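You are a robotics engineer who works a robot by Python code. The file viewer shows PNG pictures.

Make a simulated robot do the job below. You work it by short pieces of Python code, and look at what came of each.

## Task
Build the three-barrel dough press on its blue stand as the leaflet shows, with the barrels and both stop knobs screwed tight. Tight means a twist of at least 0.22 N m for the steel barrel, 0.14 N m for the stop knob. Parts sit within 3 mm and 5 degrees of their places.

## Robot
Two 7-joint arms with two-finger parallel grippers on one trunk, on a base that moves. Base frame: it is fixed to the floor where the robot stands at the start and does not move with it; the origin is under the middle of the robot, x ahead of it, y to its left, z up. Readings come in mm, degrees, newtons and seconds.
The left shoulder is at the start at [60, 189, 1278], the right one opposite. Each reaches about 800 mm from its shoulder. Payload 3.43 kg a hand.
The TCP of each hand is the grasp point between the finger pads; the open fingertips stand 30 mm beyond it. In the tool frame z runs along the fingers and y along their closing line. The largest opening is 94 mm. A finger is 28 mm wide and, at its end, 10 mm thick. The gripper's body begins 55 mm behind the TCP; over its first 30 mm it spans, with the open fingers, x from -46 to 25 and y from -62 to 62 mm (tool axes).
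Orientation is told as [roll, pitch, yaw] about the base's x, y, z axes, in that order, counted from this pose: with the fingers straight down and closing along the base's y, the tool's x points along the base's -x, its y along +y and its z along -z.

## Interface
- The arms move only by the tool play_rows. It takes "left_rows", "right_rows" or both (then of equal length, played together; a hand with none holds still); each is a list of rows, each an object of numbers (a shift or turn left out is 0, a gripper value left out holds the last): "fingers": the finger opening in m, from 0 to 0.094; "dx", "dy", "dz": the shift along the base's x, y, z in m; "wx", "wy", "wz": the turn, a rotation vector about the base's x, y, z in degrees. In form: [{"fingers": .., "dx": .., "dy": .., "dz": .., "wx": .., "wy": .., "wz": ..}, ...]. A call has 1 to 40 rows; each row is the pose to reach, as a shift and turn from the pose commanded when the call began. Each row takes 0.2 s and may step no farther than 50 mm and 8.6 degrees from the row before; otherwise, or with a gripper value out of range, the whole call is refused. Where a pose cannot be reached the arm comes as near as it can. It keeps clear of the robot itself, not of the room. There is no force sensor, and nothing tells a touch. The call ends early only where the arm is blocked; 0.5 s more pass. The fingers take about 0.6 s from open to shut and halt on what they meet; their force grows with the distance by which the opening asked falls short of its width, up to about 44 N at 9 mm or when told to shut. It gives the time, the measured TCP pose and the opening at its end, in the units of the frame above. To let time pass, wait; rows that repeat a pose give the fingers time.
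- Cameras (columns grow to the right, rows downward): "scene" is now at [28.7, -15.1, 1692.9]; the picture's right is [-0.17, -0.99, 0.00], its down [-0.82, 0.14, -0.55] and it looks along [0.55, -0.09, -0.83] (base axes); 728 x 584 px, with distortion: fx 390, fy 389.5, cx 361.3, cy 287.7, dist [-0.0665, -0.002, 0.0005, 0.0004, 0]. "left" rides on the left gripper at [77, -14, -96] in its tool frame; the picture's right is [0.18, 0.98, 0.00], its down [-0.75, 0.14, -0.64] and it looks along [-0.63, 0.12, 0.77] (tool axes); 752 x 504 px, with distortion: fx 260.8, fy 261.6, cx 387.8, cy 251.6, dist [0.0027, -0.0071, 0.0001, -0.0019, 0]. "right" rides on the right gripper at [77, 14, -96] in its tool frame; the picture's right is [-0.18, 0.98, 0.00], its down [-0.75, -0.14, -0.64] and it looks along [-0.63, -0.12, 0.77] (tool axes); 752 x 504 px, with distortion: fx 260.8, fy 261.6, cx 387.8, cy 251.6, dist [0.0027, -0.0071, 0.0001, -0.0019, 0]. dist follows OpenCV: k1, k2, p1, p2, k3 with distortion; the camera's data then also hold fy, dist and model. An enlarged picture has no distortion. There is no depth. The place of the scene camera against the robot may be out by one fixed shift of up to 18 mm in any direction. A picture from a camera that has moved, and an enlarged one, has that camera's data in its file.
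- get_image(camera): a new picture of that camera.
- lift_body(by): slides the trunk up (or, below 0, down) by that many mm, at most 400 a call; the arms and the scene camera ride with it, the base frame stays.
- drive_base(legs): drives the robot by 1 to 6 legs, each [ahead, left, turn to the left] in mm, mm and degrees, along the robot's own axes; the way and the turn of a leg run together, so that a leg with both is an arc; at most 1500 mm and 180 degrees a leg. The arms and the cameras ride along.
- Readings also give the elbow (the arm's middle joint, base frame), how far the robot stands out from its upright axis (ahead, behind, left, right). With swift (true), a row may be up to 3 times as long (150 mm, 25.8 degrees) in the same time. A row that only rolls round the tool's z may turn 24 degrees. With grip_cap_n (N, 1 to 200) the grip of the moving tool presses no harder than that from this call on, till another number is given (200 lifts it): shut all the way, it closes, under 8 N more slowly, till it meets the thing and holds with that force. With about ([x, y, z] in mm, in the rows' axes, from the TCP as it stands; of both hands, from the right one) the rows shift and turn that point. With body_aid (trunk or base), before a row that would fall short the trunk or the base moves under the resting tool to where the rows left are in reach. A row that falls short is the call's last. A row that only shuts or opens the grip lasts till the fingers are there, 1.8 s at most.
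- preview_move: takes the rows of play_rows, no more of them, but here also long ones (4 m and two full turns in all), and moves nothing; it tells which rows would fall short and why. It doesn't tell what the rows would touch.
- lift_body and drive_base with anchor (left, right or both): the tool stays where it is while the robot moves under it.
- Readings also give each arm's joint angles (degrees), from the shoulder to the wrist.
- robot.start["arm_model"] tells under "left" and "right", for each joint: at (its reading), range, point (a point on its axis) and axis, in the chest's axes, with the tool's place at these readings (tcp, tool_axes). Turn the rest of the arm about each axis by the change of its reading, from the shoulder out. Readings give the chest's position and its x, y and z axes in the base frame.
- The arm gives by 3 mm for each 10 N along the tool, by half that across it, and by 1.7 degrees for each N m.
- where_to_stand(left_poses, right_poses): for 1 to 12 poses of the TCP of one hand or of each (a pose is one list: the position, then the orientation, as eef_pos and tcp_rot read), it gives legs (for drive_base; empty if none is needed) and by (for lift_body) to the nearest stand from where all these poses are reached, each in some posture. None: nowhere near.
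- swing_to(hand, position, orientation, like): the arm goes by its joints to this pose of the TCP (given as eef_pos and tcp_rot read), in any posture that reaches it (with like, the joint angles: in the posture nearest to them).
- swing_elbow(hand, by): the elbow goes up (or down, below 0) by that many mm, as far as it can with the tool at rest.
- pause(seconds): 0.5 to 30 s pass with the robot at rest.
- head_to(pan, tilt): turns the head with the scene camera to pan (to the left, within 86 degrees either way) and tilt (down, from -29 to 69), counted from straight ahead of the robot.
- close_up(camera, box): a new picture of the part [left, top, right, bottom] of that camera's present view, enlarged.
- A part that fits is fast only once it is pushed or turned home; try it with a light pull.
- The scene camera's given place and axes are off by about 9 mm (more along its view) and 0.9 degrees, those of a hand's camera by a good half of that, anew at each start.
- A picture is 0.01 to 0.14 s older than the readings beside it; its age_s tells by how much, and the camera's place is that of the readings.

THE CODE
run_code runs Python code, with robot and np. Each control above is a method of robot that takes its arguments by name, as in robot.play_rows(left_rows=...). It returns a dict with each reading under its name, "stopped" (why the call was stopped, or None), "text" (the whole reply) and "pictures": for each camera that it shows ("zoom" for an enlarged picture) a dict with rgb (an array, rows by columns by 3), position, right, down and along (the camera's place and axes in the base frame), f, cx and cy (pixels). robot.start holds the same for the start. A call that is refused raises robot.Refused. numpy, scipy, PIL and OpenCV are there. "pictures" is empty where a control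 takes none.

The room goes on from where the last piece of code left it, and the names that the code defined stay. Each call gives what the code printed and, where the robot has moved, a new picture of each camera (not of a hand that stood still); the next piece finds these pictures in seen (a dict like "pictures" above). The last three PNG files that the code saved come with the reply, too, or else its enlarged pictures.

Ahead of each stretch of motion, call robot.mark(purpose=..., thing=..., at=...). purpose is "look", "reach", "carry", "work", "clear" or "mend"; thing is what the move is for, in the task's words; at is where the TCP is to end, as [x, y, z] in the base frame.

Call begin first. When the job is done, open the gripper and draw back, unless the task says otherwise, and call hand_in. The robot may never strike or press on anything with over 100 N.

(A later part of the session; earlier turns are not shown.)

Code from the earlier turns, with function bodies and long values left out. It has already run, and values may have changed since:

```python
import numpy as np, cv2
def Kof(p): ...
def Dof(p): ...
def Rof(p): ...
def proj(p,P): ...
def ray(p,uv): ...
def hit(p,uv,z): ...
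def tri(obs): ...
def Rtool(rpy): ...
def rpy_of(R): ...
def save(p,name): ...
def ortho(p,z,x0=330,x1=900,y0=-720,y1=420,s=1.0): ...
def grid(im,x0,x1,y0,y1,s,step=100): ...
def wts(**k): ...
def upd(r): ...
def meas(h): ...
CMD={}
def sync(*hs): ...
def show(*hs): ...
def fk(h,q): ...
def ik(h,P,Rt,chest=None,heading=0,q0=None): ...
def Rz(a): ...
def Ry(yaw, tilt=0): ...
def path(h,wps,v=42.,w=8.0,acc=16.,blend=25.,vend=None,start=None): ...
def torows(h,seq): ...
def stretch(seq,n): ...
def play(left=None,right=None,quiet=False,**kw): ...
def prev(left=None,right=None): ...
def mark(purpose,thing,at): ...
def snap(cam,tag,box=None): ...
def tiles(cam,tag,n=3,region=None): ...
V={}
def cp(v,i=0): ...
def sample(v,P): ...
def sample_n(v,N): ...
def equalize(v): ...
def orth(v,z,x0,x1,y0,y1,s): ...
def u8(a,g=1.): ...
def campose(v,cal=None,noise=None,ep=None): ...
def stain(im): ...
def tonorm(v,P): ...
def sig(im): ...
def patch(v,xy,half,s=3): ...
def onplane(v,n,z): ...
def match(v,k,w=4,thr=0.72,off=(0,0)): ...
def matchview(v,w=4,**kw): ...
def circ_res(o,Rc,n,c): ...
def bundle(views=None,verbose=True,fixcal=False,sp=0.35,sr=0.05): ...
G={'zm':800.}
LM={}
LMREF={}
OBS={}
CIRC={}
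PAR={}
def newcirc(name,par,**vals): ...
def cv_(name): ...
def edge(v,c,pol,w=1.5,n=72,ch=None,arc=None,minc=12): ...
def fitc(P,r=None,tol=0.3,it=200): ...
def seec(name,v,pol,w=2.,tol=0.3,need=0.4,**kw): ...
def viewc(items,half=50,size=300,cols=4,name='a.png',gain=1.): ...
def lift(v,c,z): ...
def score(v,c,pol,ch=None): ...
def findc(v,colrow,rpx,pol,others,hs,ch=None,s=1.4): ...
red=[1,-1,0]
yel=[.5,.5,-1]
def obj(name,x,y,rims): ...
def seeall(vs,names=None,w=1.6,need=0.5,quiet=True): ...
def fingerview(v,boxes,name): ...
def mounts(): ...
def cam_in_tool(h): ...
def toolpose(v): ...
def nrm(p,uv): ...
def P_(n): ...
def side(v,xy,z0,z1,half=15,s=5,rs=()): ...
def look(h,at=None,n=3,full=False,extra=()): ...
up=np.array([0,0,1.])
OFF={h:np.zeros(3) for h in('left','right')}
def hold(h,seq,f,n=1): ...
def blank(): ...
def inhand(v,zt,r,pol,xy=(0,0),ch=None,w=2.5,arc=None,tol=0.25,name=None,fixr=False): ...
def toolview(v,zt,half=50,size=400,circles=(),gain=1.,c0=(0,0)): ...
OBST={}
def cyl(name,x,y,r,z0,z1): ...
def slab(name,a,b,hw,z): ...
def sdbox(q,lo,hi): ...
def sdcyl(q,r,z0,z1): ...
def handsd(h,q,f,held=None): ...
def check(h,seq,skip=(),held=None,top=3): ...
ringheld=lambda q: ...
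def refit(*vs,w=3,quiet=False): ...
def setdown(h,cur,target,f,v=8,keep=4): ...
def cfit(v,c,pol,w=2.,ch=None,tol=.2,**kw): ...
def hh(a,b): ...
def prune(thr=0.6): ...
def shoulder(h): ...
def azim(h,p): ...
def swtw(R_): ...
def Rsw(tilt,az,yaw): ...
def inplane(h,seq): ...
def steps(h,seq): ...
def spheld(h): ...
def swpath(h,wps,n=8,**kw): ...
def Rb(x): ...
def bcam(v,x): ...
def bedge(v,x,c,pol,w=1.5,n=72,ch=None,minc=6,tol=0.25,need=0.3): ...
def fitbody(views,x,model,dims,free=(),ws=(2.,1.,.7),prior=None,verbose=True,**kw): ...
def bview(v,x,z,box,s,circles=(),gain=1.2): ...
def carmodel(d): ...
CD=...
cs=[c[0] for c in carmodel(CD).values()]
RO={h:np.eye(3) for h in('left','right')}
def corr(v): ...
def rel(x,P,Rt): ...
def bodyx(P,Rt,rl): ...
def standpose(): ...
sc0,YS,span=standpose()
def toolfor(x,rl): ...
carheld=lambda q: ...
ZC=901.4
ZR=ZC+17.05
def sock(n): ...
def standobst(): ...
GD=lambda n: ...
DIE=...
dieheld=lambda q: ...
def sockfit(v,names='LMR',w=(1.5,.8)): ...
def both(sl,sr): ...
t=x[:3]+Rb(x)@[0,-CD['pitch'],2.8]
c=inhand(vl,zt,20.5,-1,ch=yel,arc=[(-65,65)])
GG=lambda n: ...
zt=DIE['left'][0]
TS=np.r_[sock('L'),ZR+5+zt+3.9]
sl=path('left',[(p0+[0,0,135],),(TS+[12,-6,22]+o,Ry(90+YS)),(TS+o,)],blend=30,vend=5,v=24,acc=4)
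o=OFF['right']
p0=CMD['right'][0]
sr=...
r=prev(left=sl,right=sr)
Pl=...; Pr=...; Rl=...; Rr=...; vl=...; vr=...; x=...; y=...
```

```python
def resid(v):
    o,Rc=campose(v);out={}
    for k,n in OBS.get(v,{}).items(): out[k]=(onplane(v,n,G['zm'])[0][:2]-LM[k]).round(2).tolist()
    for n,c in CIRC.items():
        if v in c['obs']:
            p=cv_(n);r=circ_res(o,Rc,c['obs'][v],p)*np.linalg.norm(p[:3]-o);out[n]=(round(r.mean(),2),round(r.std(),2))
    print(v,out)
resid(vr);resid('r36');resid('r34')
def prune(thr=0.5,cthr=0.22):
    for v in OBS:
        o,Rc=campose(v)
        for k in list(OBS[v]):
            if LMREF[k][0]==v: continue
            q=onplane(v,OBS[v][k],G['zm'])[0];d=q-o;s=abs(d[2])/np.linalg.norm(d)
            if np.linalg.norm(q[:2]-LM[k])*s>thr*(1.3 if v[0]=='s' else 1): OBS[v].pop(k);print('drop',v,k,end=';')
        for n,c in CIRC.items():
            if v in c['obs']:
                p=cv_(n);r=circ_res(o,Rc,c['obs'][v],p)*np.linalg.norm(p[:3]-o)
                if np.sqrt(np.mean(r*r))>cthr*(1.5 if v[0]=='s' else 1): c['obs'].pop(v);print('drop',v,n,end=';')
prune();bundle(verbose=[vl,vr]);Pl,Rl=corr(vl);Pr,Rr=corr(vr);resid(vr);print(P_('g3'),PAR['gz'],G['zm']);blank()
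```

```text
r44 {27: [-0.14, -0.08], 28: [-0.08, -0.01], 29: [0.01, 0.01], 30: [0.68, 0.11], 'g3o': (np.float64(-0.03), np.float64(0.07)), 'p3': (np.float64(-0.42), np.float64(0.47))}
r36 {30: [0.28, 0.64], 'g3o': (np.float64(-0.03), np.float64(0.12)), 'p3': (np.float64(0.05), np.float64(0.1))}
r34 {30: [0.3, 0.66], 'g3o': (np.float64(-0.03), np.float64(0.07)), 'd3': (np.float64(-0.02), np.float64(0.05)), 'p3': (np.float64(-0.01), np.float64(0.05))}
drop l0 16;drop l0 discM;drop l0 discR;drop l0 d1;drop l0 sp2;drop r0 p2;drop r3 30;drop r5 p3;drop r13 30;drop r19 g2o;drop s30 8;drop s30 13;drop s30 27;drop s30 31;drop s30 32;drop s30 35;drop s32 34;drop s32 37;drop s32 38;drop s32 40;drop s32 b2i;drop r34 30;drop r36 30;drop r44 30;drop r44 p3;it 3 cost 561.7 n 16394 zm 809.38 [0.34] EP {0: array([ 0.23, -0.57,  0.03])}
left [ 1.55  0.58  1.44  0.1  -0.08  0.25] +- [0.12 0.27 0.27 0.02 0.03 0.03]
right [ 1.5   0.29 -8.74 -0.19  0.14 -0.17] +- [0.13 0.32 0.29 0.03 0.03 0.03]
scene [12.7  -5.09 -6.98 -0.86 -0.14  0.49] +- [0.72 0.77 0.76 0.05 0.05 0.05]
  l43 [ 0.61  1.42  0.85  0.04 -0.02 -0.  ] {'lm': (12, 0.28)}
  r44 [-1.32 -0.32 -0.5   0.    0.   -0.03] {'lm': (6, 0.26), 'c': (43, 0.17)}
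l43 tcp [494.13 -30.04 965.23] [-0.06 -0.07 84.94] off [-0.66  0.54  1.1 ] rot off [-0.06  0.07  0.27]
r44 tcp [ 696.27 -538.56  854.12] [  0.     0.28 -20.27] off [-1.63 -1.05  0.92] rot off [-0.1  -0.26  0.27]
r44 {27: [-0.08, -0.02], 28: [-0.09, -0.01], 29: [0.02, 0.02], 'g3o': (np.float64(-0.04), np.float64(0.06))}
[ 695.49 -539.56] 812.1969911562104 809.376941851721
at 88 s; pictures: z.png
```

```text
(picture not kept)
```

```python
x=sockfit(vl);t=x[:3]+Rb(x)@[0,CD['pitch'],2.8]
sl=setdown('left',Pl+Rl@[*DIE['left'][1][:2],zt+3.9],t+[0,0,.4],13.5)
sr=hold('right',path('right',[(GG('g3')+OFF['right'],RO['right']@Ry(-20))],v=8,acc=6,vend=2.5),36.5)
mark('carry','die',t+[0,0,42])
play(**both(sl,sr))
CIRC['g3o']['gone']=True
vl=look('left');vr=look('right');(Pl,Rl),(Pr,Rr)=refit(vl,vr)
x=sockfit(vl);y=CD['pitch']
GK={}
def gask(v):
    P,Rt=toolpose(v);zt=P[2]-PAR['gz'];i=inhand(v,zt,14.3,1,ch=red,w=2);o=inhand(v,zt,20.3,-1,ch=red,w=2);print(v,'tip over mat',round(P[2]-30-G['zm'],2),zt,i,o);GK[V[v][0]['cam']]=(zt,o[0]);return toolview(v,zt,35,420,circles=[i[0],o[0]],gain=1.3)
save(np.hstack([bview(vl,x,4,(-35,35,y-35,y+35),6,[(0,y,4,20.5),(0,y,19,4)],gain=1.3),gask(vr)]),'a.png')
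```

```text
pose [ 486.62 -109.8   901.31   -4.78   -0.      0.  ] +- [0.05 0.06 0.18 0.05 0.05 0.05] {} rms 0.18
   {'l43': ['Lo:45', 'Li:45', 'Mo:43', 'Mi:45']}
   ["left joints allow a turn about the tool's z of: [270.0, -60.0]", "right joints allow a turn about the tool's z of: [180.0, -160.0]"]
left meas [494.8 -27.3 946.7] [0.1, -0.2, 84.9] w 13.7 | err [ 1.87  0.19 -0.82] [ 0.21  0.08 -0.31] | q [-20.8, 10.0, 51.8, 101.0, -0.4, 17.3, 106.2]
right meas [ 694.3 -538.9  839.6] [0.2, 0.0, -19.9] w 39.0 | err [ 0.44  1.71 -1.  ] [ 0.29  0.19 -0.17] | q [26.6, 77.1, 11.1, 44.8, 0.2, 46.9, -7.0]
l45 6 l45 ['p1']
r46 4 r46 ['p3']
it 3 cost 610.3 n 16534 zm 809.38 [0.34] EP {0: array([ 0.24, -0.55,  0.03])}
left [ 1.52  0.55  1.47  0.1  -0.08  0.25] +- [0.11 0.27 0.27 0.02 0.03 0.03]
right [ 1.49  0.2  -8.73 -0.19  0.14 -0.18] +- [0.13 0.32 0.29 0.03 0.03 0.03]
scene [12.63 -5.11 -6.96 -0.86 -0.14  0.49] +- [0.72 0.76 0.76 0.05 0.05 0.05]
  l45 [ 0.88 -0.28 -0.54 -0.01 -0.01 -0.  ] {'lm': (12, 0.17), 'c': (72, 0.13)}
  r46 [-1.02  0.06 -1.08 -0.06  0.03 -0.  ] {'lm': (8, 1.15), 'c': (36, 0.84)}
l45 tcp [494.26 -27.68 946.85] [ 0.14 -0.15 84.92] off [-1.33  0.19  0.67] rot off [-0.16 -0.13  0.29]
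r46 tcp [ 695.49 -539.25  839.7 ] [  0.15  -0.06 -19.77] off [-1.63 -1.36  0.9 ] rot off [-0.22 -0.16  0.04]
pose [ 486.76 -109.81  901.47   -4.77   -0.01    0.01] +- [0.05 0.07 0.16 0.03 0.05 0.05] {} rms 0.18
   {'l45': ['Lo:42', 'Li:44', 'Mo:41', 'Mi:41', 'hL:17']}
r46 tip over mat 0.32 27.511056615723533 (array([-1.81,  0.11, 14.63]), 65) (array([-2.12, -0.41, 20.41]), 54)
at 89 s; pictures: scene, right, left, a.png
```

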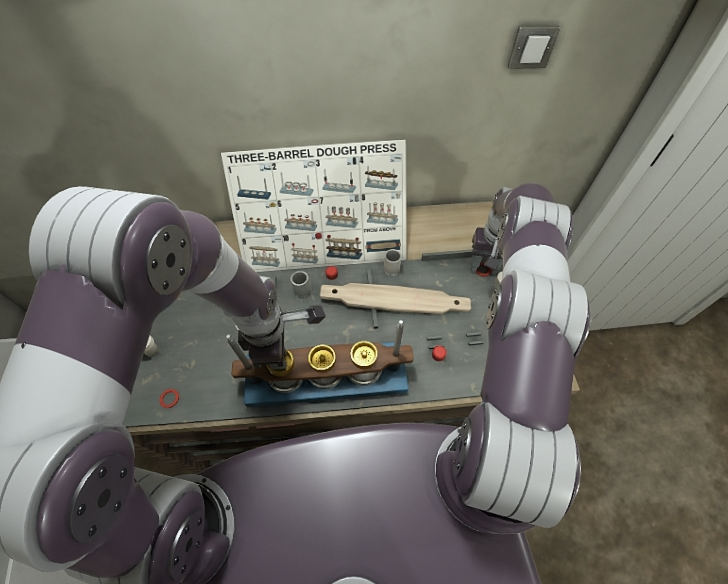

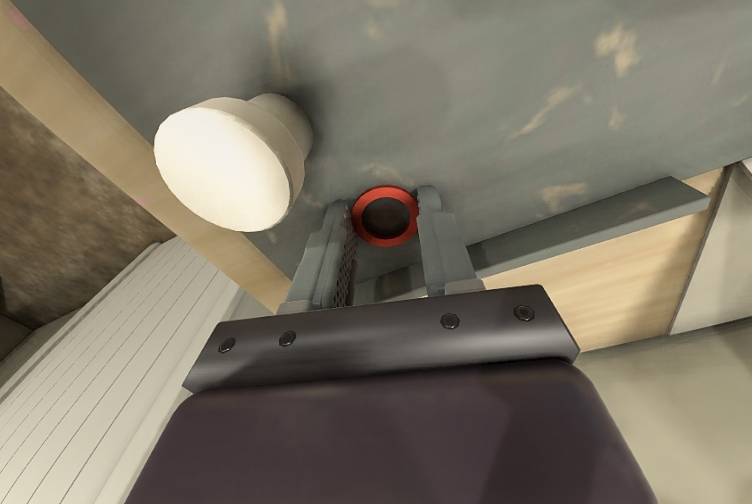

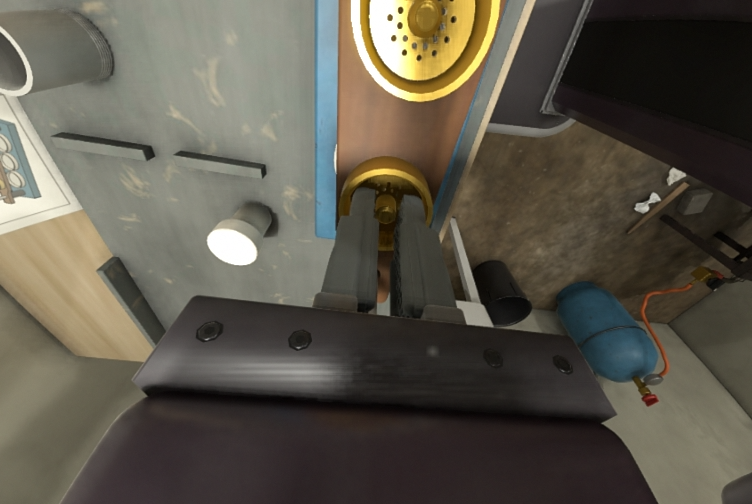

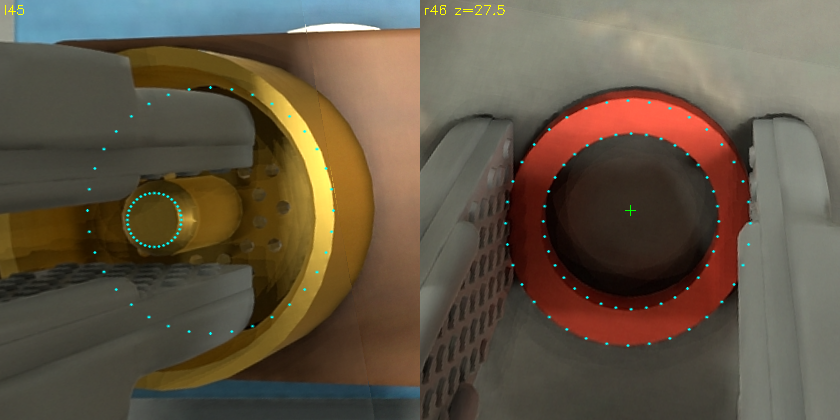

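```python
resid(vr);OBS[vr].pop(30,None);CIRC['p3']['obs'].pop(vr,None);bundle(verbose=[vr]);Pr,Rr=corr(vr);gask(vr);print(Rr.T@(np.r_[P_('g3'),PAR['gz']]-Pr))
for k in(30,):
    LM.pop(k);LMREF.pop(k)
    for v in OBS: OBS[v].pop(k,None)
OBST.pop('g3');cyl('dL',*sock('L'),5.7,ZC,ZC+19)
gheld=lambda q:sdcyl(q,20.5,27.5,30.5)
TG=np.r_[sock('R'),ZR+7+30.3];o=OFF['right']*[.6,.8,.7];p0=CMD['right'][0]
sr=path('right',[(p0+[-2,2,70],),([620,-380,975]+o,Ry(-60)),([585,-183,980]+o,Ry(-90+YS)),(TG+[10,8,18]+o,),(TG+[0,2,0]+o,)],blend=35,vend=5,v=40)
o=OFF['left'];p0=CMD['left'][0]
sl=path('left',[(p0+[0,-1,30],),([590,-38,975]+o,None,49),([590,170,955]+o,),(GG('g1')+[5,-5,75]+o,),(GG('g1')+[0,0,15]+o,)],blend=22,vend=6,v=44)
check('left',sl,top=6);check('right',sr,held=gheld,top=4);hh(sl,sr);r=prev(left=sl,right=sr);blank()
```

```text
r46 {27: [0.08, 0.14], 28: [0.02, 0.05], 29: [0.1, 0.15], 30: [0.02, -0.61], 'p3': (np.float64(-0.32), np.float64(0.33))}
it 2 cost 570.5 n 16496 zm 809.37 [0.34] EP {0: array([ 0.25, -0.57,  0.03])}
left [ 1.52  0.55  1.47  0.1  -0.08  0.25] +- [0.11 0.27 0.27 0.02 0.03 0.03]
right [ 1.48  0.18 -8.71 -0.19  0.14 -0.18] +- [0.13 0.32 0.29 0.03 0.03 0.03]
scene [12.71 -5.07 -6.91 -0.86 -0.15  0.49] +- [0.72 0.77 0.76 0.05 0.05 0.05]
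  r46 [-1.14 -0.18 -0.98 -0.01  0.01  0.01] {'lm': (6, 0.23)}
r46 tcp [ 695.37 -539.48  839.8 ] [  0.21  -0.06 -19.76] off [-1.52 -1.12  0.79] rot off [-0.28 -0.13  0.03]
r46 tip over mat 0.44 27.61459698010333 (array([-1.87,  0.1 , 14.65]), 67) (array([-2.08,  0.17, 20.8 ]), 55)
[-0.13 -0.05 27.61]
left 17 rows; clear: [((0.6, 'tip', 0), 'dL'), ((1.2, 'tip', 0), 'sockL'), ((12.2, 'back', 0), 'postL'), ((12.7, 'tip', 16), 'g1'), ((18.2, 'tip', 0), 'car'), ((42.6, 'tip', 0), 'sockM')]
right 20 rows; clear: [((4.6, 'held', 19), 'dR'), ((6.6, 'held', 19), 'sockR'), ((13.6, 'back', 19), 'postR'), ((18.6, 'tip', 2), 'p3')]
hands gap 204.4
20 rows: every row is in reach
at 89 s; pictures: scene, z.png
```

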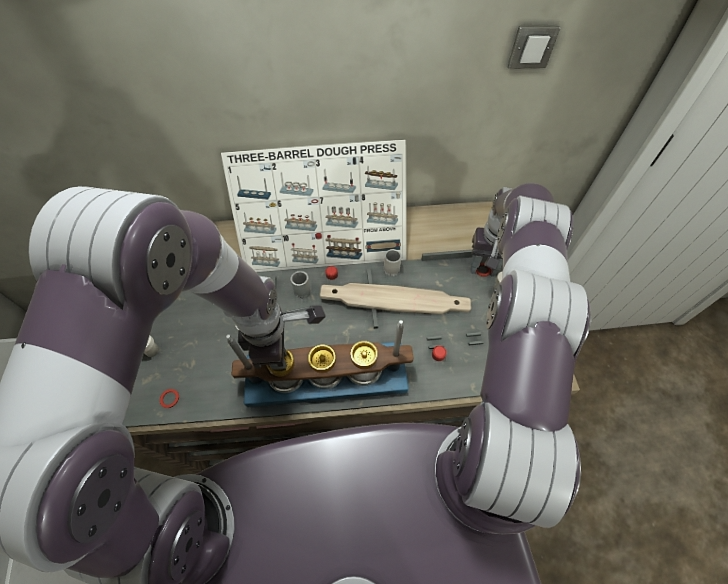

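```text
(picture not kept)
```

```python
p=snap('right',vr,[322,172,448,256]);V[vr].append(p);equalize(vr)
save(u8(p['rgb'],1.3),'b.png')
save(np.hstack([toolview(vr,z,27,700,circles=[(0,0,20.33),(0,0,14.3)],gain=1.4) for z in(27.6,24.6)]),'a.png')
viewc([('r44',cv_('g3o'),'',27)],cols=1,size=700,name='c.png',gain=1.4)
```

```text
at 89 s; pictures: b.png, a.png, c.png
```

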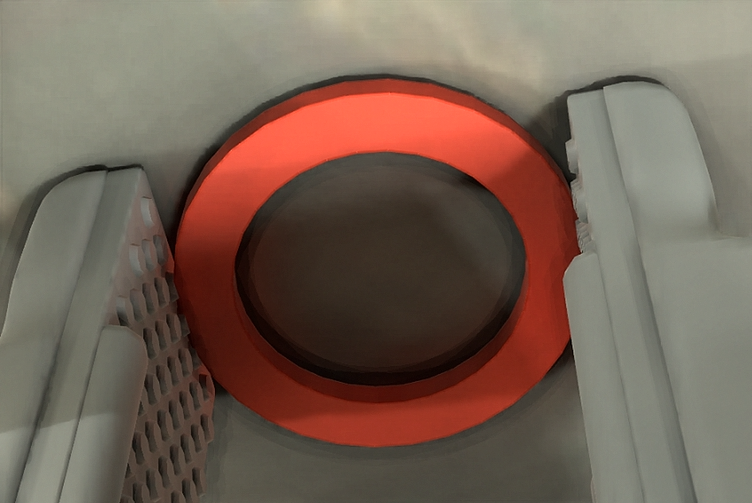

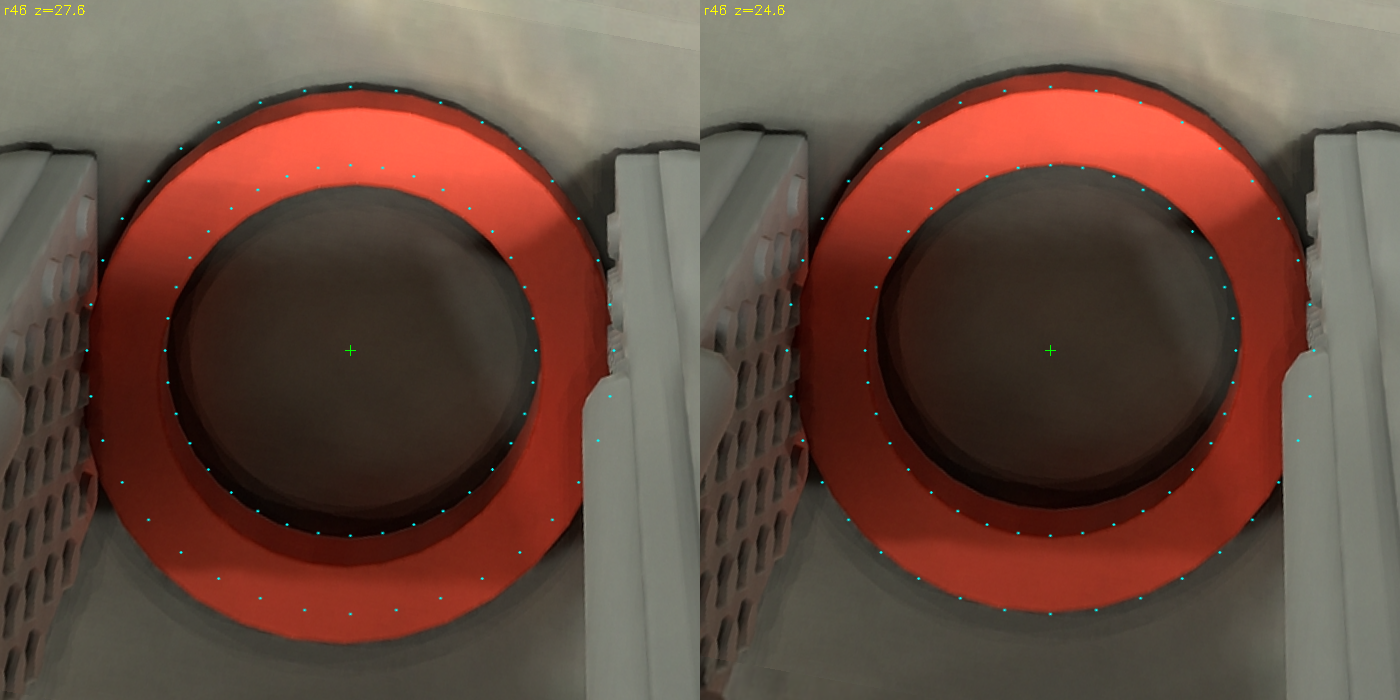

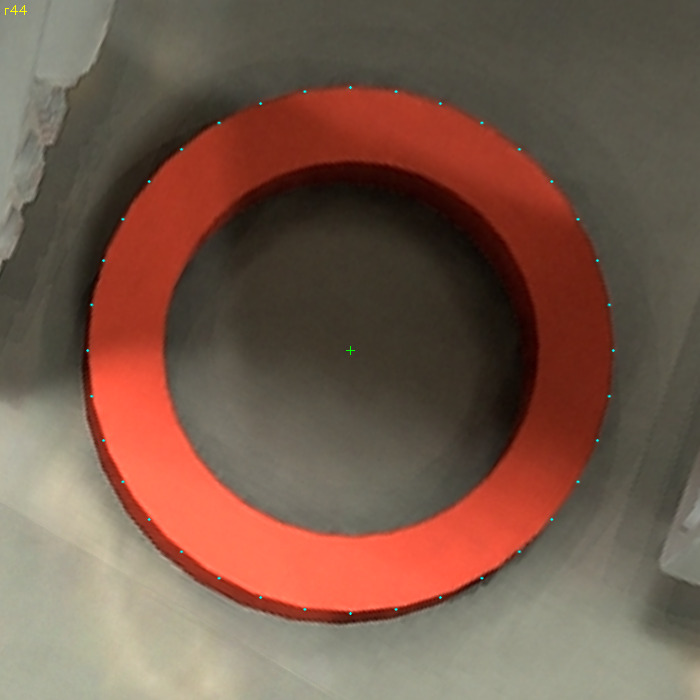

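```python
mark('carry','gasket',TG)
play(left=sl,right=sr)
vl=look('left',extra=[(np.r_[P_('g1'),812],6)]);vr=look('right',extra=[(TG-[0,0,28],6)]);(Pl,Rl),(Pr,Rr)=refit(vl,vr)
x=sockfit(vr)
def gmodel(d): return {'o':((0,0,0,d['R']),-1,[1,0,-.5]),'i':((0,0,0,d['r']),1,[1,0,-.5])}
print('socket',x[:3]+Rb(x)@[0,-CD['pitch'],17.05])
save(np.hstack([toolview(vr,z,30,600,circles=[(0,0,20.33),(0,0,14.4)],gain=1.2) for z in(27.6,25.5)]),'a.png')
viewc([(vl,cv_('g1o'),'',27)],cols=1,size=500,name='c.png',gain=1.4)
```

```text
["left joints allow a turn about the tool's z of: [230.0, -110.0]", "right joints allow a turn about the tool's z of: [50.0, -290.0]"]
left meas [492.2 231.6 854.8] [0.2, 0.0, 85.2] w 48.6 | err [-0.74  1.3  -0.54] [ 0.02  0.2  -0.01] | q [28.7, 29.5, 53.8, 87.9, 0.2, 8.9, 56.5]
right meas [ 481.2 -190.2  955.3] [-0.2, 0.1, -94.8] w 39.1 | err [ 2.07  0.06 -1.01] [ 0.12  0.19 -0.01] | q [-22.2, 15.1, 39.9, 111.7, 0.9, 13.4, 116.0]
l47 9 l47 ['g1o']
r48 10 r48 ['b2o', 'b2i']
it 5 cost 571.0 n 16698 zm 809.33 [0.34] EP {0: array([ 0.24, -0.49,  0.03])}
left [ 1.54  0.51  1.44  0.1  -0.08  0.24] +- [0.11 0.27 0.27 0.02 0.03 0.03]
right [ 1.46  0.2  -8.77 -0.2   0.14 -0.17] +- [0.13 0.32 0.29 0.03 0.03 0.03]
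scene [12.7  -5.05 -7.01 -0.86 -0.14  0.49] +- [0.72 0.76 0.76 0.05 0.05 0.05]
  l47 [-0.01 -1.35 -0.15 -0.02 -0.04  0.07] {'lm': (18, 0.3), 'c': (48, 0.24)}
  r48 [-1.13  0.06  0.91 -0.06 -0.   -0.05] {'lm': (20, 0.32), 'c': (130, 0.06)}
l47 tcp [492.79 230.49 853.99] [ 0.14  0.05 85.21] off [ 0.15 -0.18  1.35] rot off [ 0.04 -0.14  0.  ]
r48 tcp [ 479.79 -189.12  955.81] [ -0.26   0.11 -94.76] off [-0.66 -1.15  0.49] rot off [-0.13 -0.25 -0.03]
pose [ 486.66 -109.91  901.59   -4.75    0.05    0.  ] +- [0.06 0.07 0.21 0.04 0.07 0.05] {} rms 0.53
   {'r48': ['Mo:49', 'Mi:51', 'Ro:30', 'Ri:15', 'hR:44']}
socket [ 479.89 -191.5   918.57]
at 94 s; pictures: scene, right, left, a.png, c.png
```

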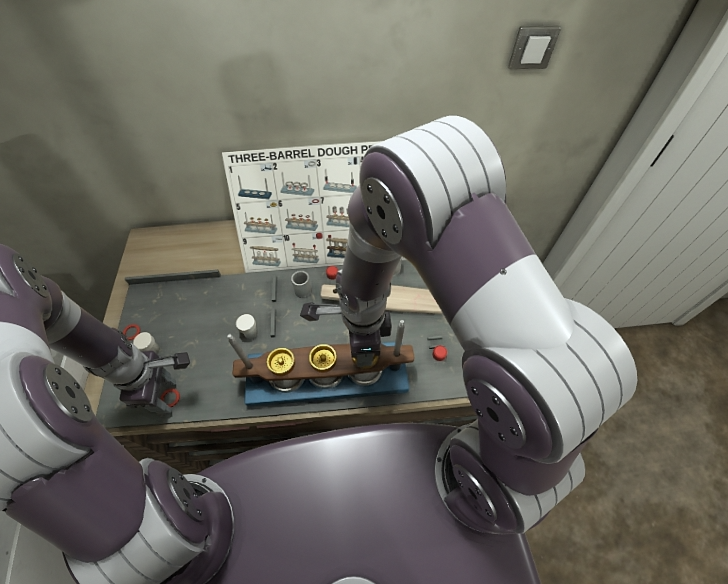

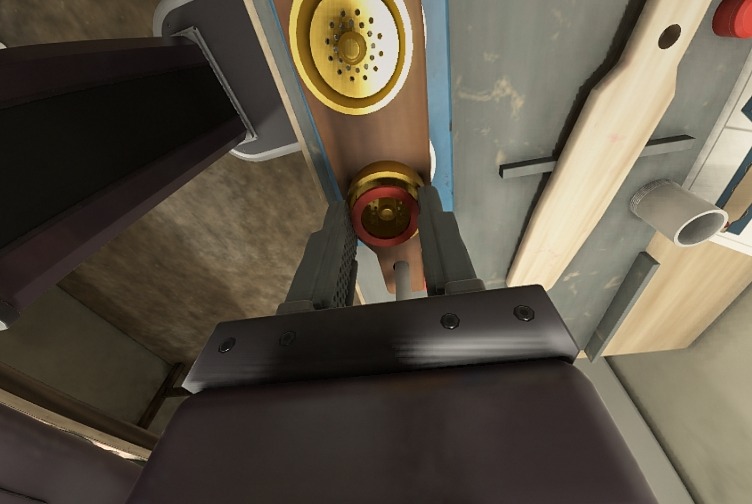

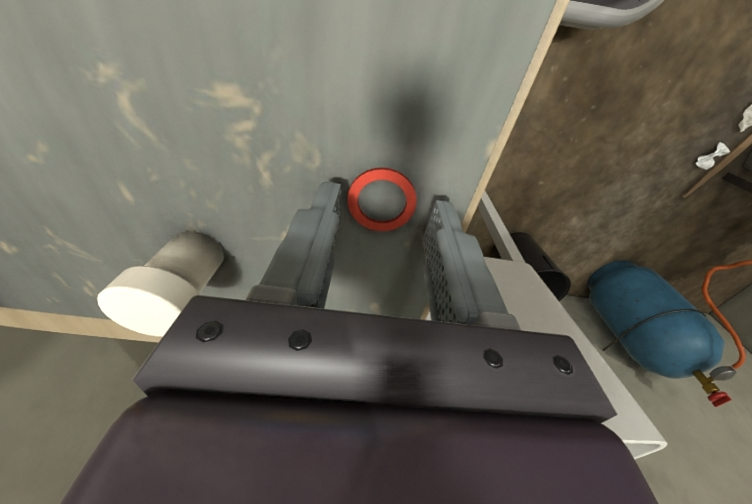

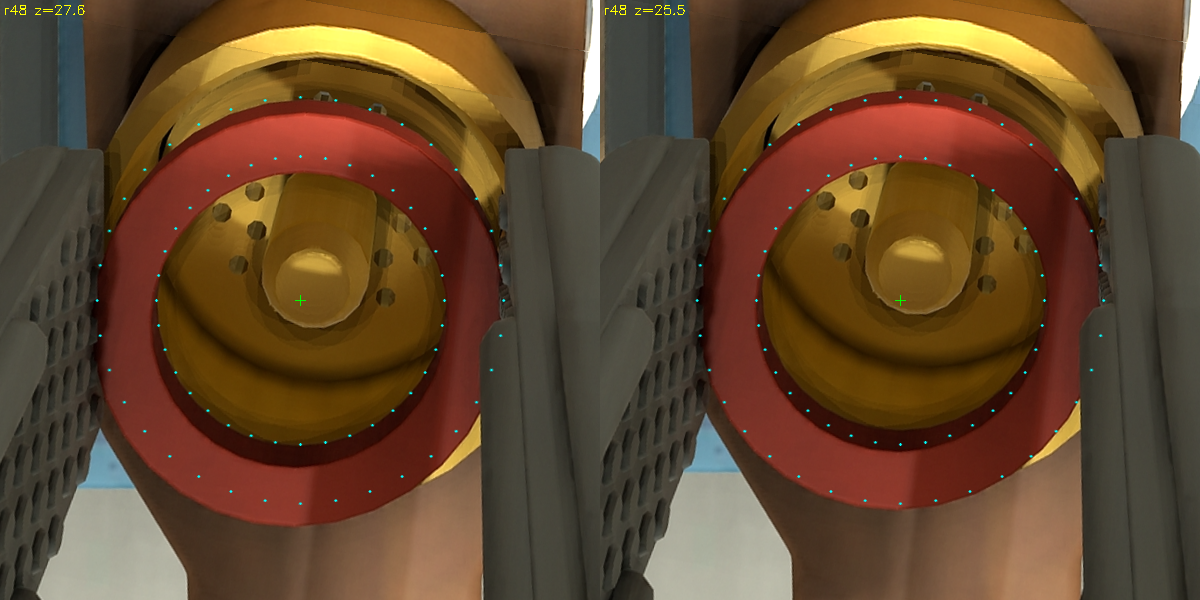

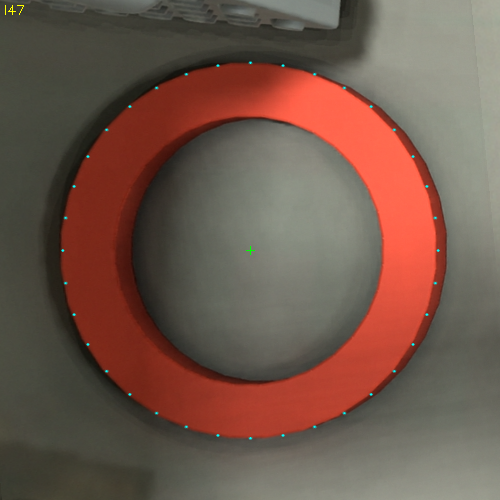

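```python
t=np.r_[sock('R')+[-.15,-.1],ZR+0.9]
sr=setdown('right',Pr+Rr@[-1.0,0.2,30],t,46.,v=4)
sl=hold('left',path('left',[(GG('g1')+[0,0,.1]+OFF['left'],RO['left']@Ry(85))],v=8,acc=6,vend=2.5),36.5)
mark('carry','gasket',t+[0,0,30])
play(**both(sl,sr))
CIRC['g1o']['gone']=True
vl=look('left',extra=[(np.r_[P_('g1'),812],6)]);vr=look('right',extra=[(t,6)]);(Pl,Rl),(Pr,Rr)=refit(vl,vr)
x=sockfit(vr);y=-CD['pitch'];print(Pl[2]-30-G['zm'])
save(np.hstack([bview(vr,x,7,(-30,30,y-30,y+30),8,[(0,y,7,20.33),(0,y,7,14.4)],gain=1.3)]+[toolview(vl,z,30,480,circles=[(0,0,20.33),(0,0,14.4)],gain=1.2) for z in(Pl[2]-PAR['gz'],25.5)]),'a.png')
```

```text
["left joints allow a turn about the tool's z of: [230.0, -280.0]", "right joints allow a turn about the tool's z of: [50.0, -290.0]"]
left meas [494.5 229.9 839.1] [-0.3, 0.1, 84.7] w 39.6 | err [ 0.04 -0.12 -1.97] [-0.16 -0.15 -0.3 ] | q [28.6, 32.2, 54.3, 85.9, 2.7, 7.5, 53.6]
right meas [ 480.8 -190.3  949. ] [-0.3, 0.0, -94.8] w 46.1 | err [ 1.56  1.36 -0.84] [ 0.03  0.3  -0.01] | q [-21.9, 16.0, 40.4, 111.3, 0.8, 12.6, 115.8]
l49 8 l49 []
r50 9 r50 ['b2o', 'b2i']
it 3 cost 578.1 n 16880 zm 809.3 [0.34] EP {0: array([ 0.28, -0.45,  0.03])}
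left [ 1.55  0.5   1.44  0.1  -0.09  0.24] +- [0.11 0.27 0.27 0.02 0.03 0.03]
right [ 1.46  0.21 -8.75 -0.2   0.13 -0.16] +- [0.13 0.31 0.29 0.03 0.03 0.03]
scene [12.64 -5.01 -7.02 -0.86 -0.14  0.5 ] +- [0.72 0.76 0.75 0.05 0.05 0.05]
  l49 [-0.7  -0.29  0.1  -0.01  0.    0.04] {'lm': (16, 0.28)}
  r50 [-0.57 -0.34  0.07  0.01  0.01 -0.07] {'lm': (18, 0.24), 'c': (136, 0.05)}
l49 tcp [494.28 229.69 839.62] [-0.34  0.19 84.68] off [0.18 0.33 1.45] rot off [0.25 0.18 0.32]
r50 tcp [ 480.25 -191.16  948.76] [ -0.27  -0.04 -94.77] off [-1.01 -0.5   1.09] rot off [ 0.01 -0.27 -0.02]
pose [ 486.68 -109.8   901.25   -4.76    0.03    0.  ] +- [0.06 0.07 0.18 0.04 0.07 0.05] {} rms 0.23
   {'r50': ['Mo:47', 'Mi:49', 'Ro:52', 'Ri:59', 'hR:43']}
0.31581018246640724
at 96 s; pictures: scene, right, left, a.png
```

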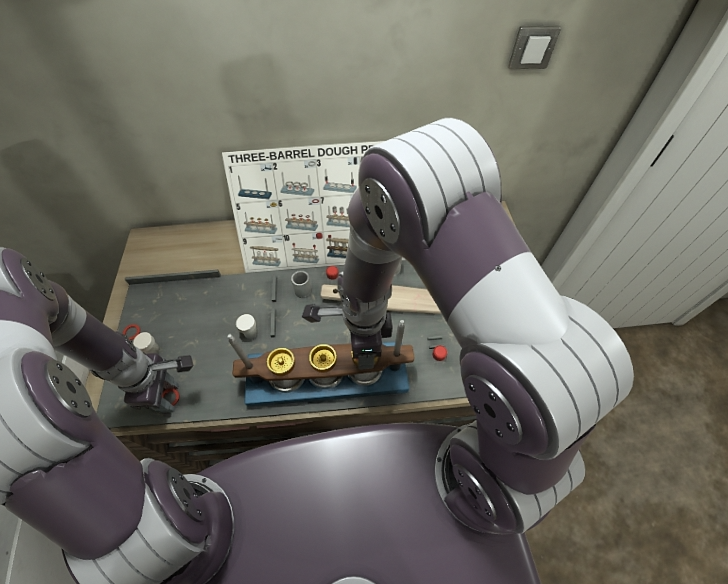

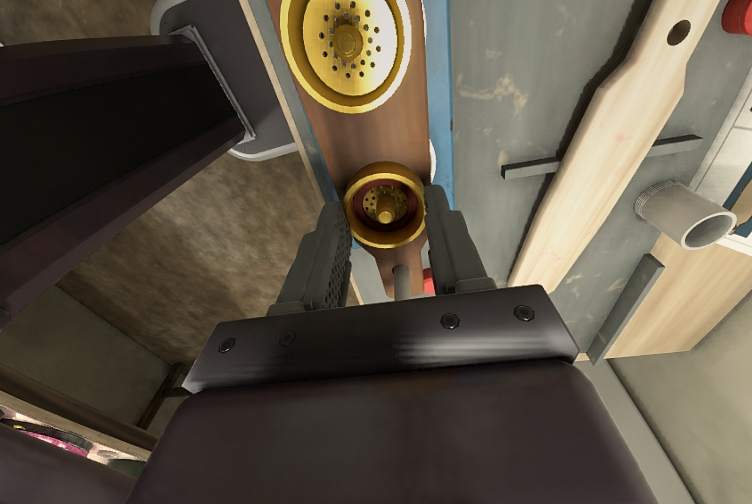

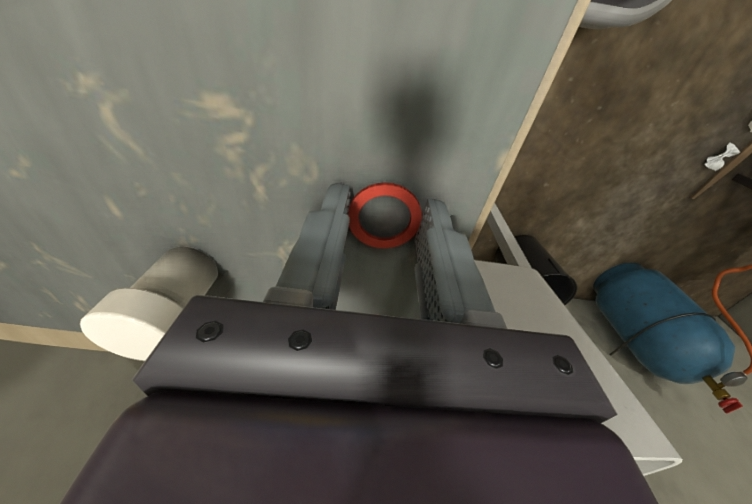

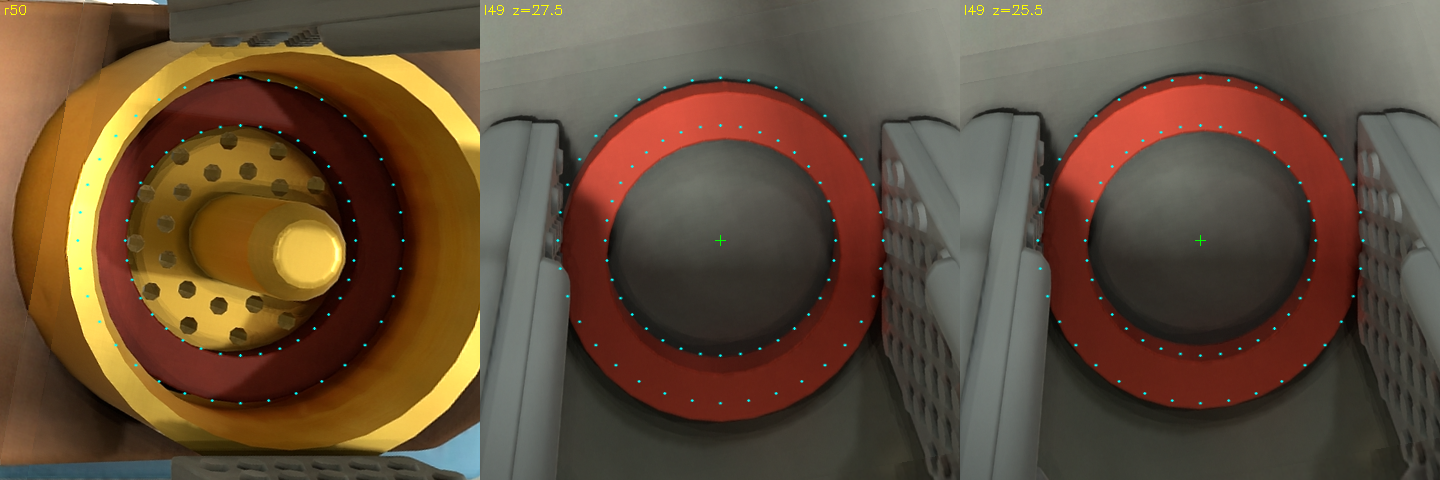

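```python
OBST.pop('g1')
GB=lambda n:np.r_[P_(n),PAR['bz']+18]
o=OFF['right'];p0=CMD['right'][0]
sr=path('right',[(p0+[0,2,40],),([585,-185,990]+o,Ry(-90)),([570,-380,985]+o,Ry(-30),50),(GB('b3')+[10,25,70]+o,Ry(25)),(GB('b3')+[0,0,24]+o,Ry(30))],blend=25,vend=6,v=46,w=8.2)
TG=np.r_[sock('L'),ZR+7+30.3];o=OFF['left']*[0,1,.8]+[-.7,0,0];p0=CMD['left'][0]
sl=path('left',[(p0+[2,-2,70],),([595,150,975]+o,),([595,-38,982]+o,Ry(90+YS)),(TG+[10,-8,18]+o,),(TG+o,)],blend=35,vend=5,v=30,acc=10)
check('left',sl,held=gheld,top=4);check('right',sr,top=6);hh(sl,sr);print(steps('right',sr));r=prev(left=sl,right=sr);blank()
```

```text
left 22 rows; clear: [((4.6, 'held', 21), 'dL'), ((6.5, 'held', 21), 'sockL'), ((12.7, 'back', 21), 'postL'), ((23.6, 'held', 21), 'car')]
right 24 rows; clear: [((3.2, 'tip', 0), 'sockR'), ((11.7, 'back', 0), 'postR'), ((12.1, 'tip', 23), 'b3'), ((17.2, 'tip', 0), 'dR'), ((20.3, 'tip', 0), 'car'), ((45.3, 'tip', 0), 'sockM')]
hands gap 189.7
(np.float64(44.9), np.float64(8.0))
24 rows: every row is in reach
at 96 s; pictures: scene, z.png
```

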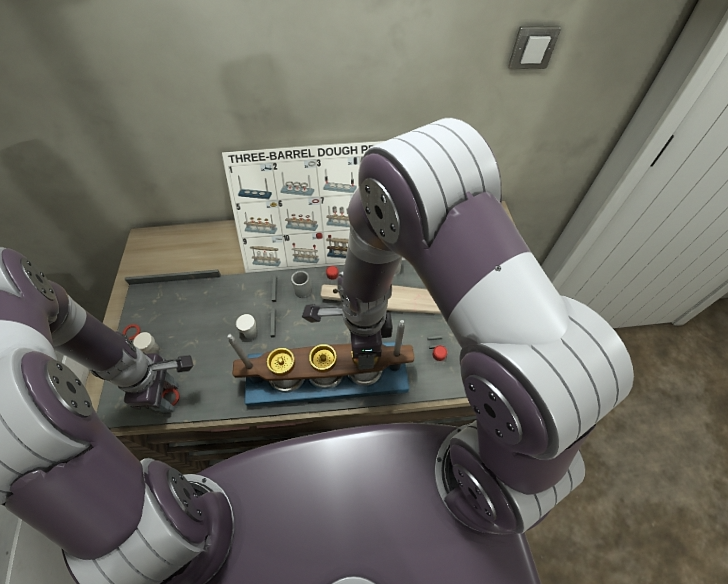

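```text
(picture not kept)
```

```python
mark('carry','gasket',TG)
play(left=sl,right=sr)
vl=look('left',extra=[(TG-[0,0,28],6)]);vr=look('right');(Pl,Rl),(Pr,Rr)=refit(vl,vr)
x=sockfit(vl);print('socket',x[:3]+Rb(x)@[0,CD['pitch'],17.05],'b3',P_('b3'),PAR['bz'])
save(np.hstack([toolview(vl,z,30,500,circles=[(0,0,20.33),(0,0,14.4)],gain=1.2) for z in(27.5,25.5)]),'a.png')
viewc([(vr,np.r_[cv_('b3o'),PAR['br']],'',27)],cols=1,size=500,name='c.png',gain=1.2)
```

```text
["left joints allow a turn about the tool's z of: [270.0, -60.0]", "right joints allow a turn about the tool's z of: [250.0, -90.0]"]
left meas [494.6 -27.6 954.5] [0.1, 0.0, 85.2] w 39.6 | err [ 1.5   0.3  -2.41] [ 0.01  0.1  -0.01] | q [-20.6, 8.5, 50.7, 101.9, 0.4, 18.8, 105.6]
right meas [ 455.9 -571.5  910.5] [0.3, 0.2, 30.0] w 49.3 | err [ 1.99  1.58 -1.79] [ 0.16  0.32 -0.  ] | q [48.3, 32.6, 34.0, 94.9, -0.7, 18.8, -77.7]
l51 6 l51 ['p1']
r52 12 r52 ['b3o', 'b3i']
it 4 cost 592.8 n 17103 zm 809.32 [0.34] EP {0: array([ 0.23, -0.46,  0.03])}
left [ 1.53  0.53  1.43  0.1  -0.09  0.24] +- [0.11 0.27 0.27 0.02 0.03 0.02]
right [ 1.43  0.22 -8.71 -0.19  0.13 -0.16] +- [0.13 0.3  0.29 0.03 0.03 0.03]
scene [12.69 -5.   -7.06 -0.85 -0.14  0.5 ] +- [0.72 0.76 0.74 0.05 0.05 0.05]
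  l51 [ 0.53  0.72  0.43  0.   -0.01  0.02] {'lm': (12, 0.22), 'c': (65, 0.15)}
  r52 [ 0.18 -0.   -1.08 -0.01  0.01  0.06] {'lm': (24, 0.47), 'c': (110, 0.12)}
l51 tcp [494.14 -27.39 955.1 ] [ 0.03  0.06 85.17] off [-1.04 -0.5   1.82] rot off [ 0.05 -0.03  0.03]
r52 tcp [ 455.78 -570.96  910.62] [ 0.34  0.19 29.89] off [-1.88 -2.12  1.67] rot off [-0.19 -0.34  0.11]
pose [ 486.58 -109.67  901.22   -4.85   -0.05   -0.  ] +- [0.05 0.08 0.26 0.04 0.08 0.05] {} rms 0.38
   {'l51': ['Lo:31', 'Li:35', 'Mo:41', 'Mi:41', 'hL:44']}
socket [493.5  -28.09 918.2 ] b3 [ 454.88 -572.6 ] 869.231986809161
at 101 s; pictures: scene, right, left, a.png, c.png
```

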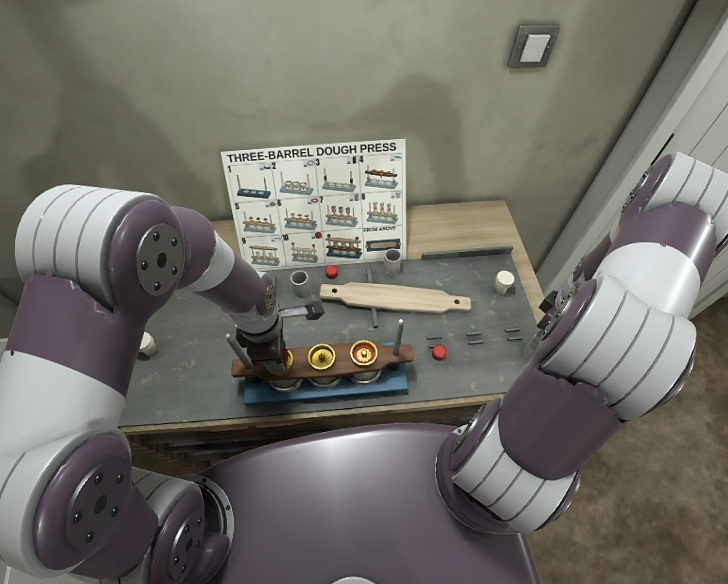

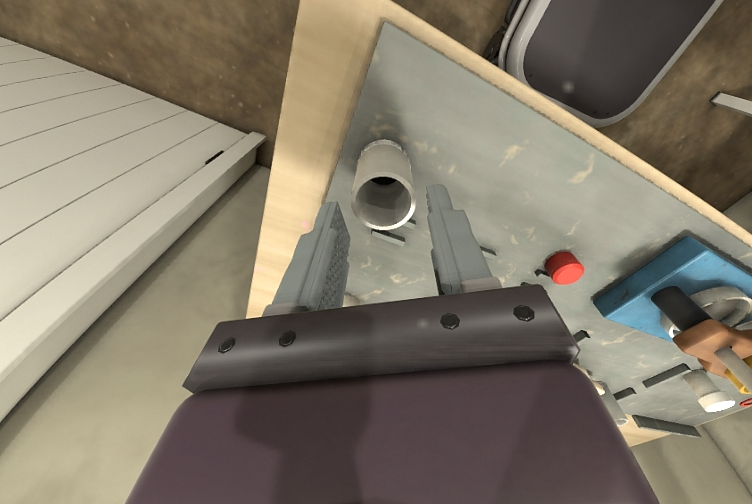

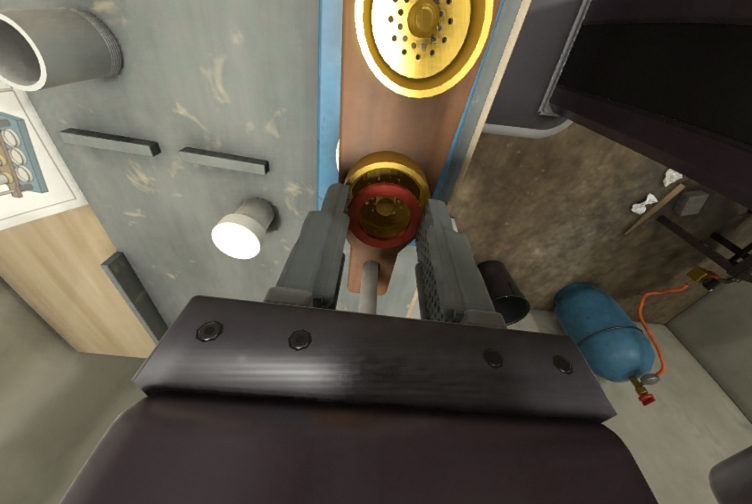

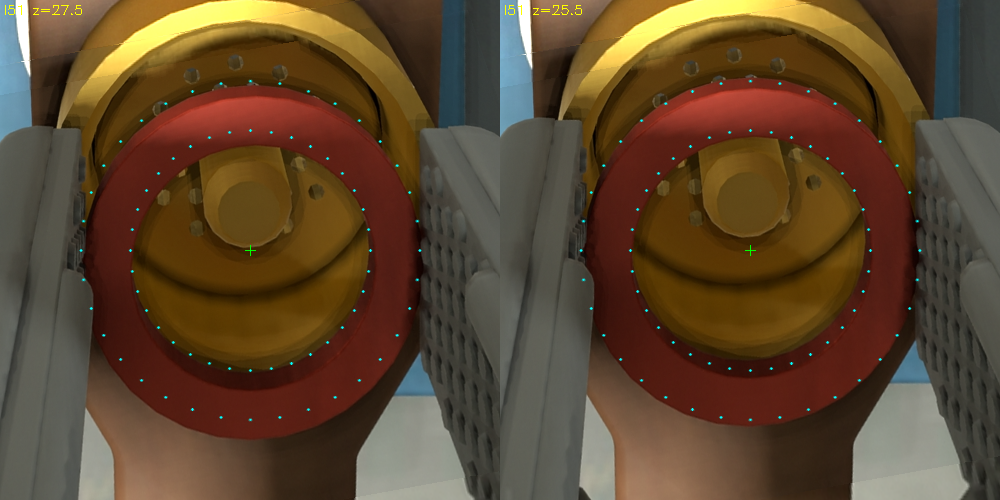

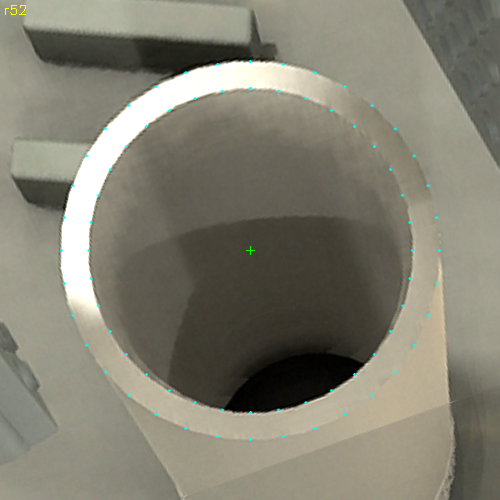

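```python
t=x[:3]+Rb(x)@[0,CD['pitch'],17.05+1.0]
sl=setdown('left',Pl+Rl@[-1.1,0.0,30],t,46.,v=4)
sr=hold('right',path('right',[(GB('b3')+OFF['right'],RO['right']@Ry(30))],v=12,acc=8,vend=4),36.5)
mark('carry','gasket',t+[0,0,30])
play(**both(sl,sr))
CIRC['b3o']['gone']=CIRC['b3i']['gone']=True
vl=look('left',extra=[(t,6)]);vr=look('right',extra=[(GB('b3')-[0,0,18],5)]);(Pl,Rl),(Pr,Rr)=refit(vl,vr)
x=sockfit(vl);y=CD['pitch']
BAR={}
def barrel_in(v,z=None):
    P,Rt=toolpose(v);z=P[2]-PAR['bz'] if z is None else z
    i=inhand(v,z,17.47,1,w=1.5);o=inhand(v,z,20.42,-1,w=1.5);print(v,'z',round(z,2),i,o);BAR[V[v][0]['cam']]=(z,i[0][:2]);return toolview(v,z,28,480,circles=[i[0],o[0]],gain=1.2)
save(np.hstack([bview(vl,x,7,(-30,30,y-30,y+30),8,[(0,y,7,20.33),(0,y,7,14.4)],gain=1.3),barrel_in(vr)]),'a.png')
print(Rr.T@(np.r_[P_('b3'),PAR['bz']]-Pr),Rr.T@up)
```

```text
["left joints allow a turn about the tool's z of: [280.0, -60.0]", "right joints allow a turn about the tool's z of: [250.0, -90.0]"]
left meas [493.4 -30.5 949.2] [0.1, -0.1, 85.3] w 45.5 | err [ 1.01 -0.84 -1.82] [0.11 0.09 0.09] | q [-21.1, 9.3, 51.2, 101.5, 0.2, 18.0, 106.3]
right meas [ 456.1 -573.8  888.2] [-0.2, -0.2, 29.8] w 39.8 | err [ 3.09  0.92 -0.7 ] [ 0.12  0.06 -0.31] | q [48.7, 35.9, 35.2, 92.8, 0.3, 15.8, -79.0]
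l53 6 l53 ['p1']
r54 3 r54 []
it 4 cost 602.4 n 17204 zm 809.32 [0.34] EP {0: array([ 0.26, -0.47,  0.03])}
left [ 1.52  0.54  1.46  0.1  -0.08  0.24] +- [0.11 0.27 0.27 0.02 0.03 0.02]
right [ 1.39  0.22 -8.75 -0.2   0.13 -0.16] +- [0.13 0.3  0.29 0.03 0.03 0.02]
scene [12.7  -4.97 -6.99 -0.85 -0.14  0.5 ] +- [0.71 0.76 0.73 0.05 0.05 0.05]
  l53 [-0.38  0.86 -0.3  -0.01  0.01  0.03] {'lm': (12, 0.22), 'c': (71, 0.21)}
  r54 [-0.21 -0.58  1.08  0.02 -0.01  0.01] {'lm': (6, 0.43)}
l53 tcp [492.59 -29.37 949.71] [ 0.12 -0.05 85.23] off [-0.2  -0.29  1.3 ] rot off [-0.06 -0.12 -0.02]
r54 tcp [ 455.15 -572.68  887.74] [-0.17 -0.12 29.87] off [-2.15 -2.04  1.16] rot off [-0.11 -0.15  0.24]
pose [ 486.62 -109.79  901.43   -4.83   -0.03   -0.  ] +- [0.05 0.07 0.17 0.04 0.06 0.05] {} rms 0.2
   {'l53': ['Lo:49', 'Li:42', 'Mo:42', 'Mi:43', 'hL:43']}
r54 z 18.51 (array([-0.18,  0.24, 17.44]), 60) (array([-0.19,  0.13, 20.39]), 48)
[ 0.21  0.3  18.51] [-0. -0. -1.]
at 103 s; pictures: scene, right, left, a.png
```

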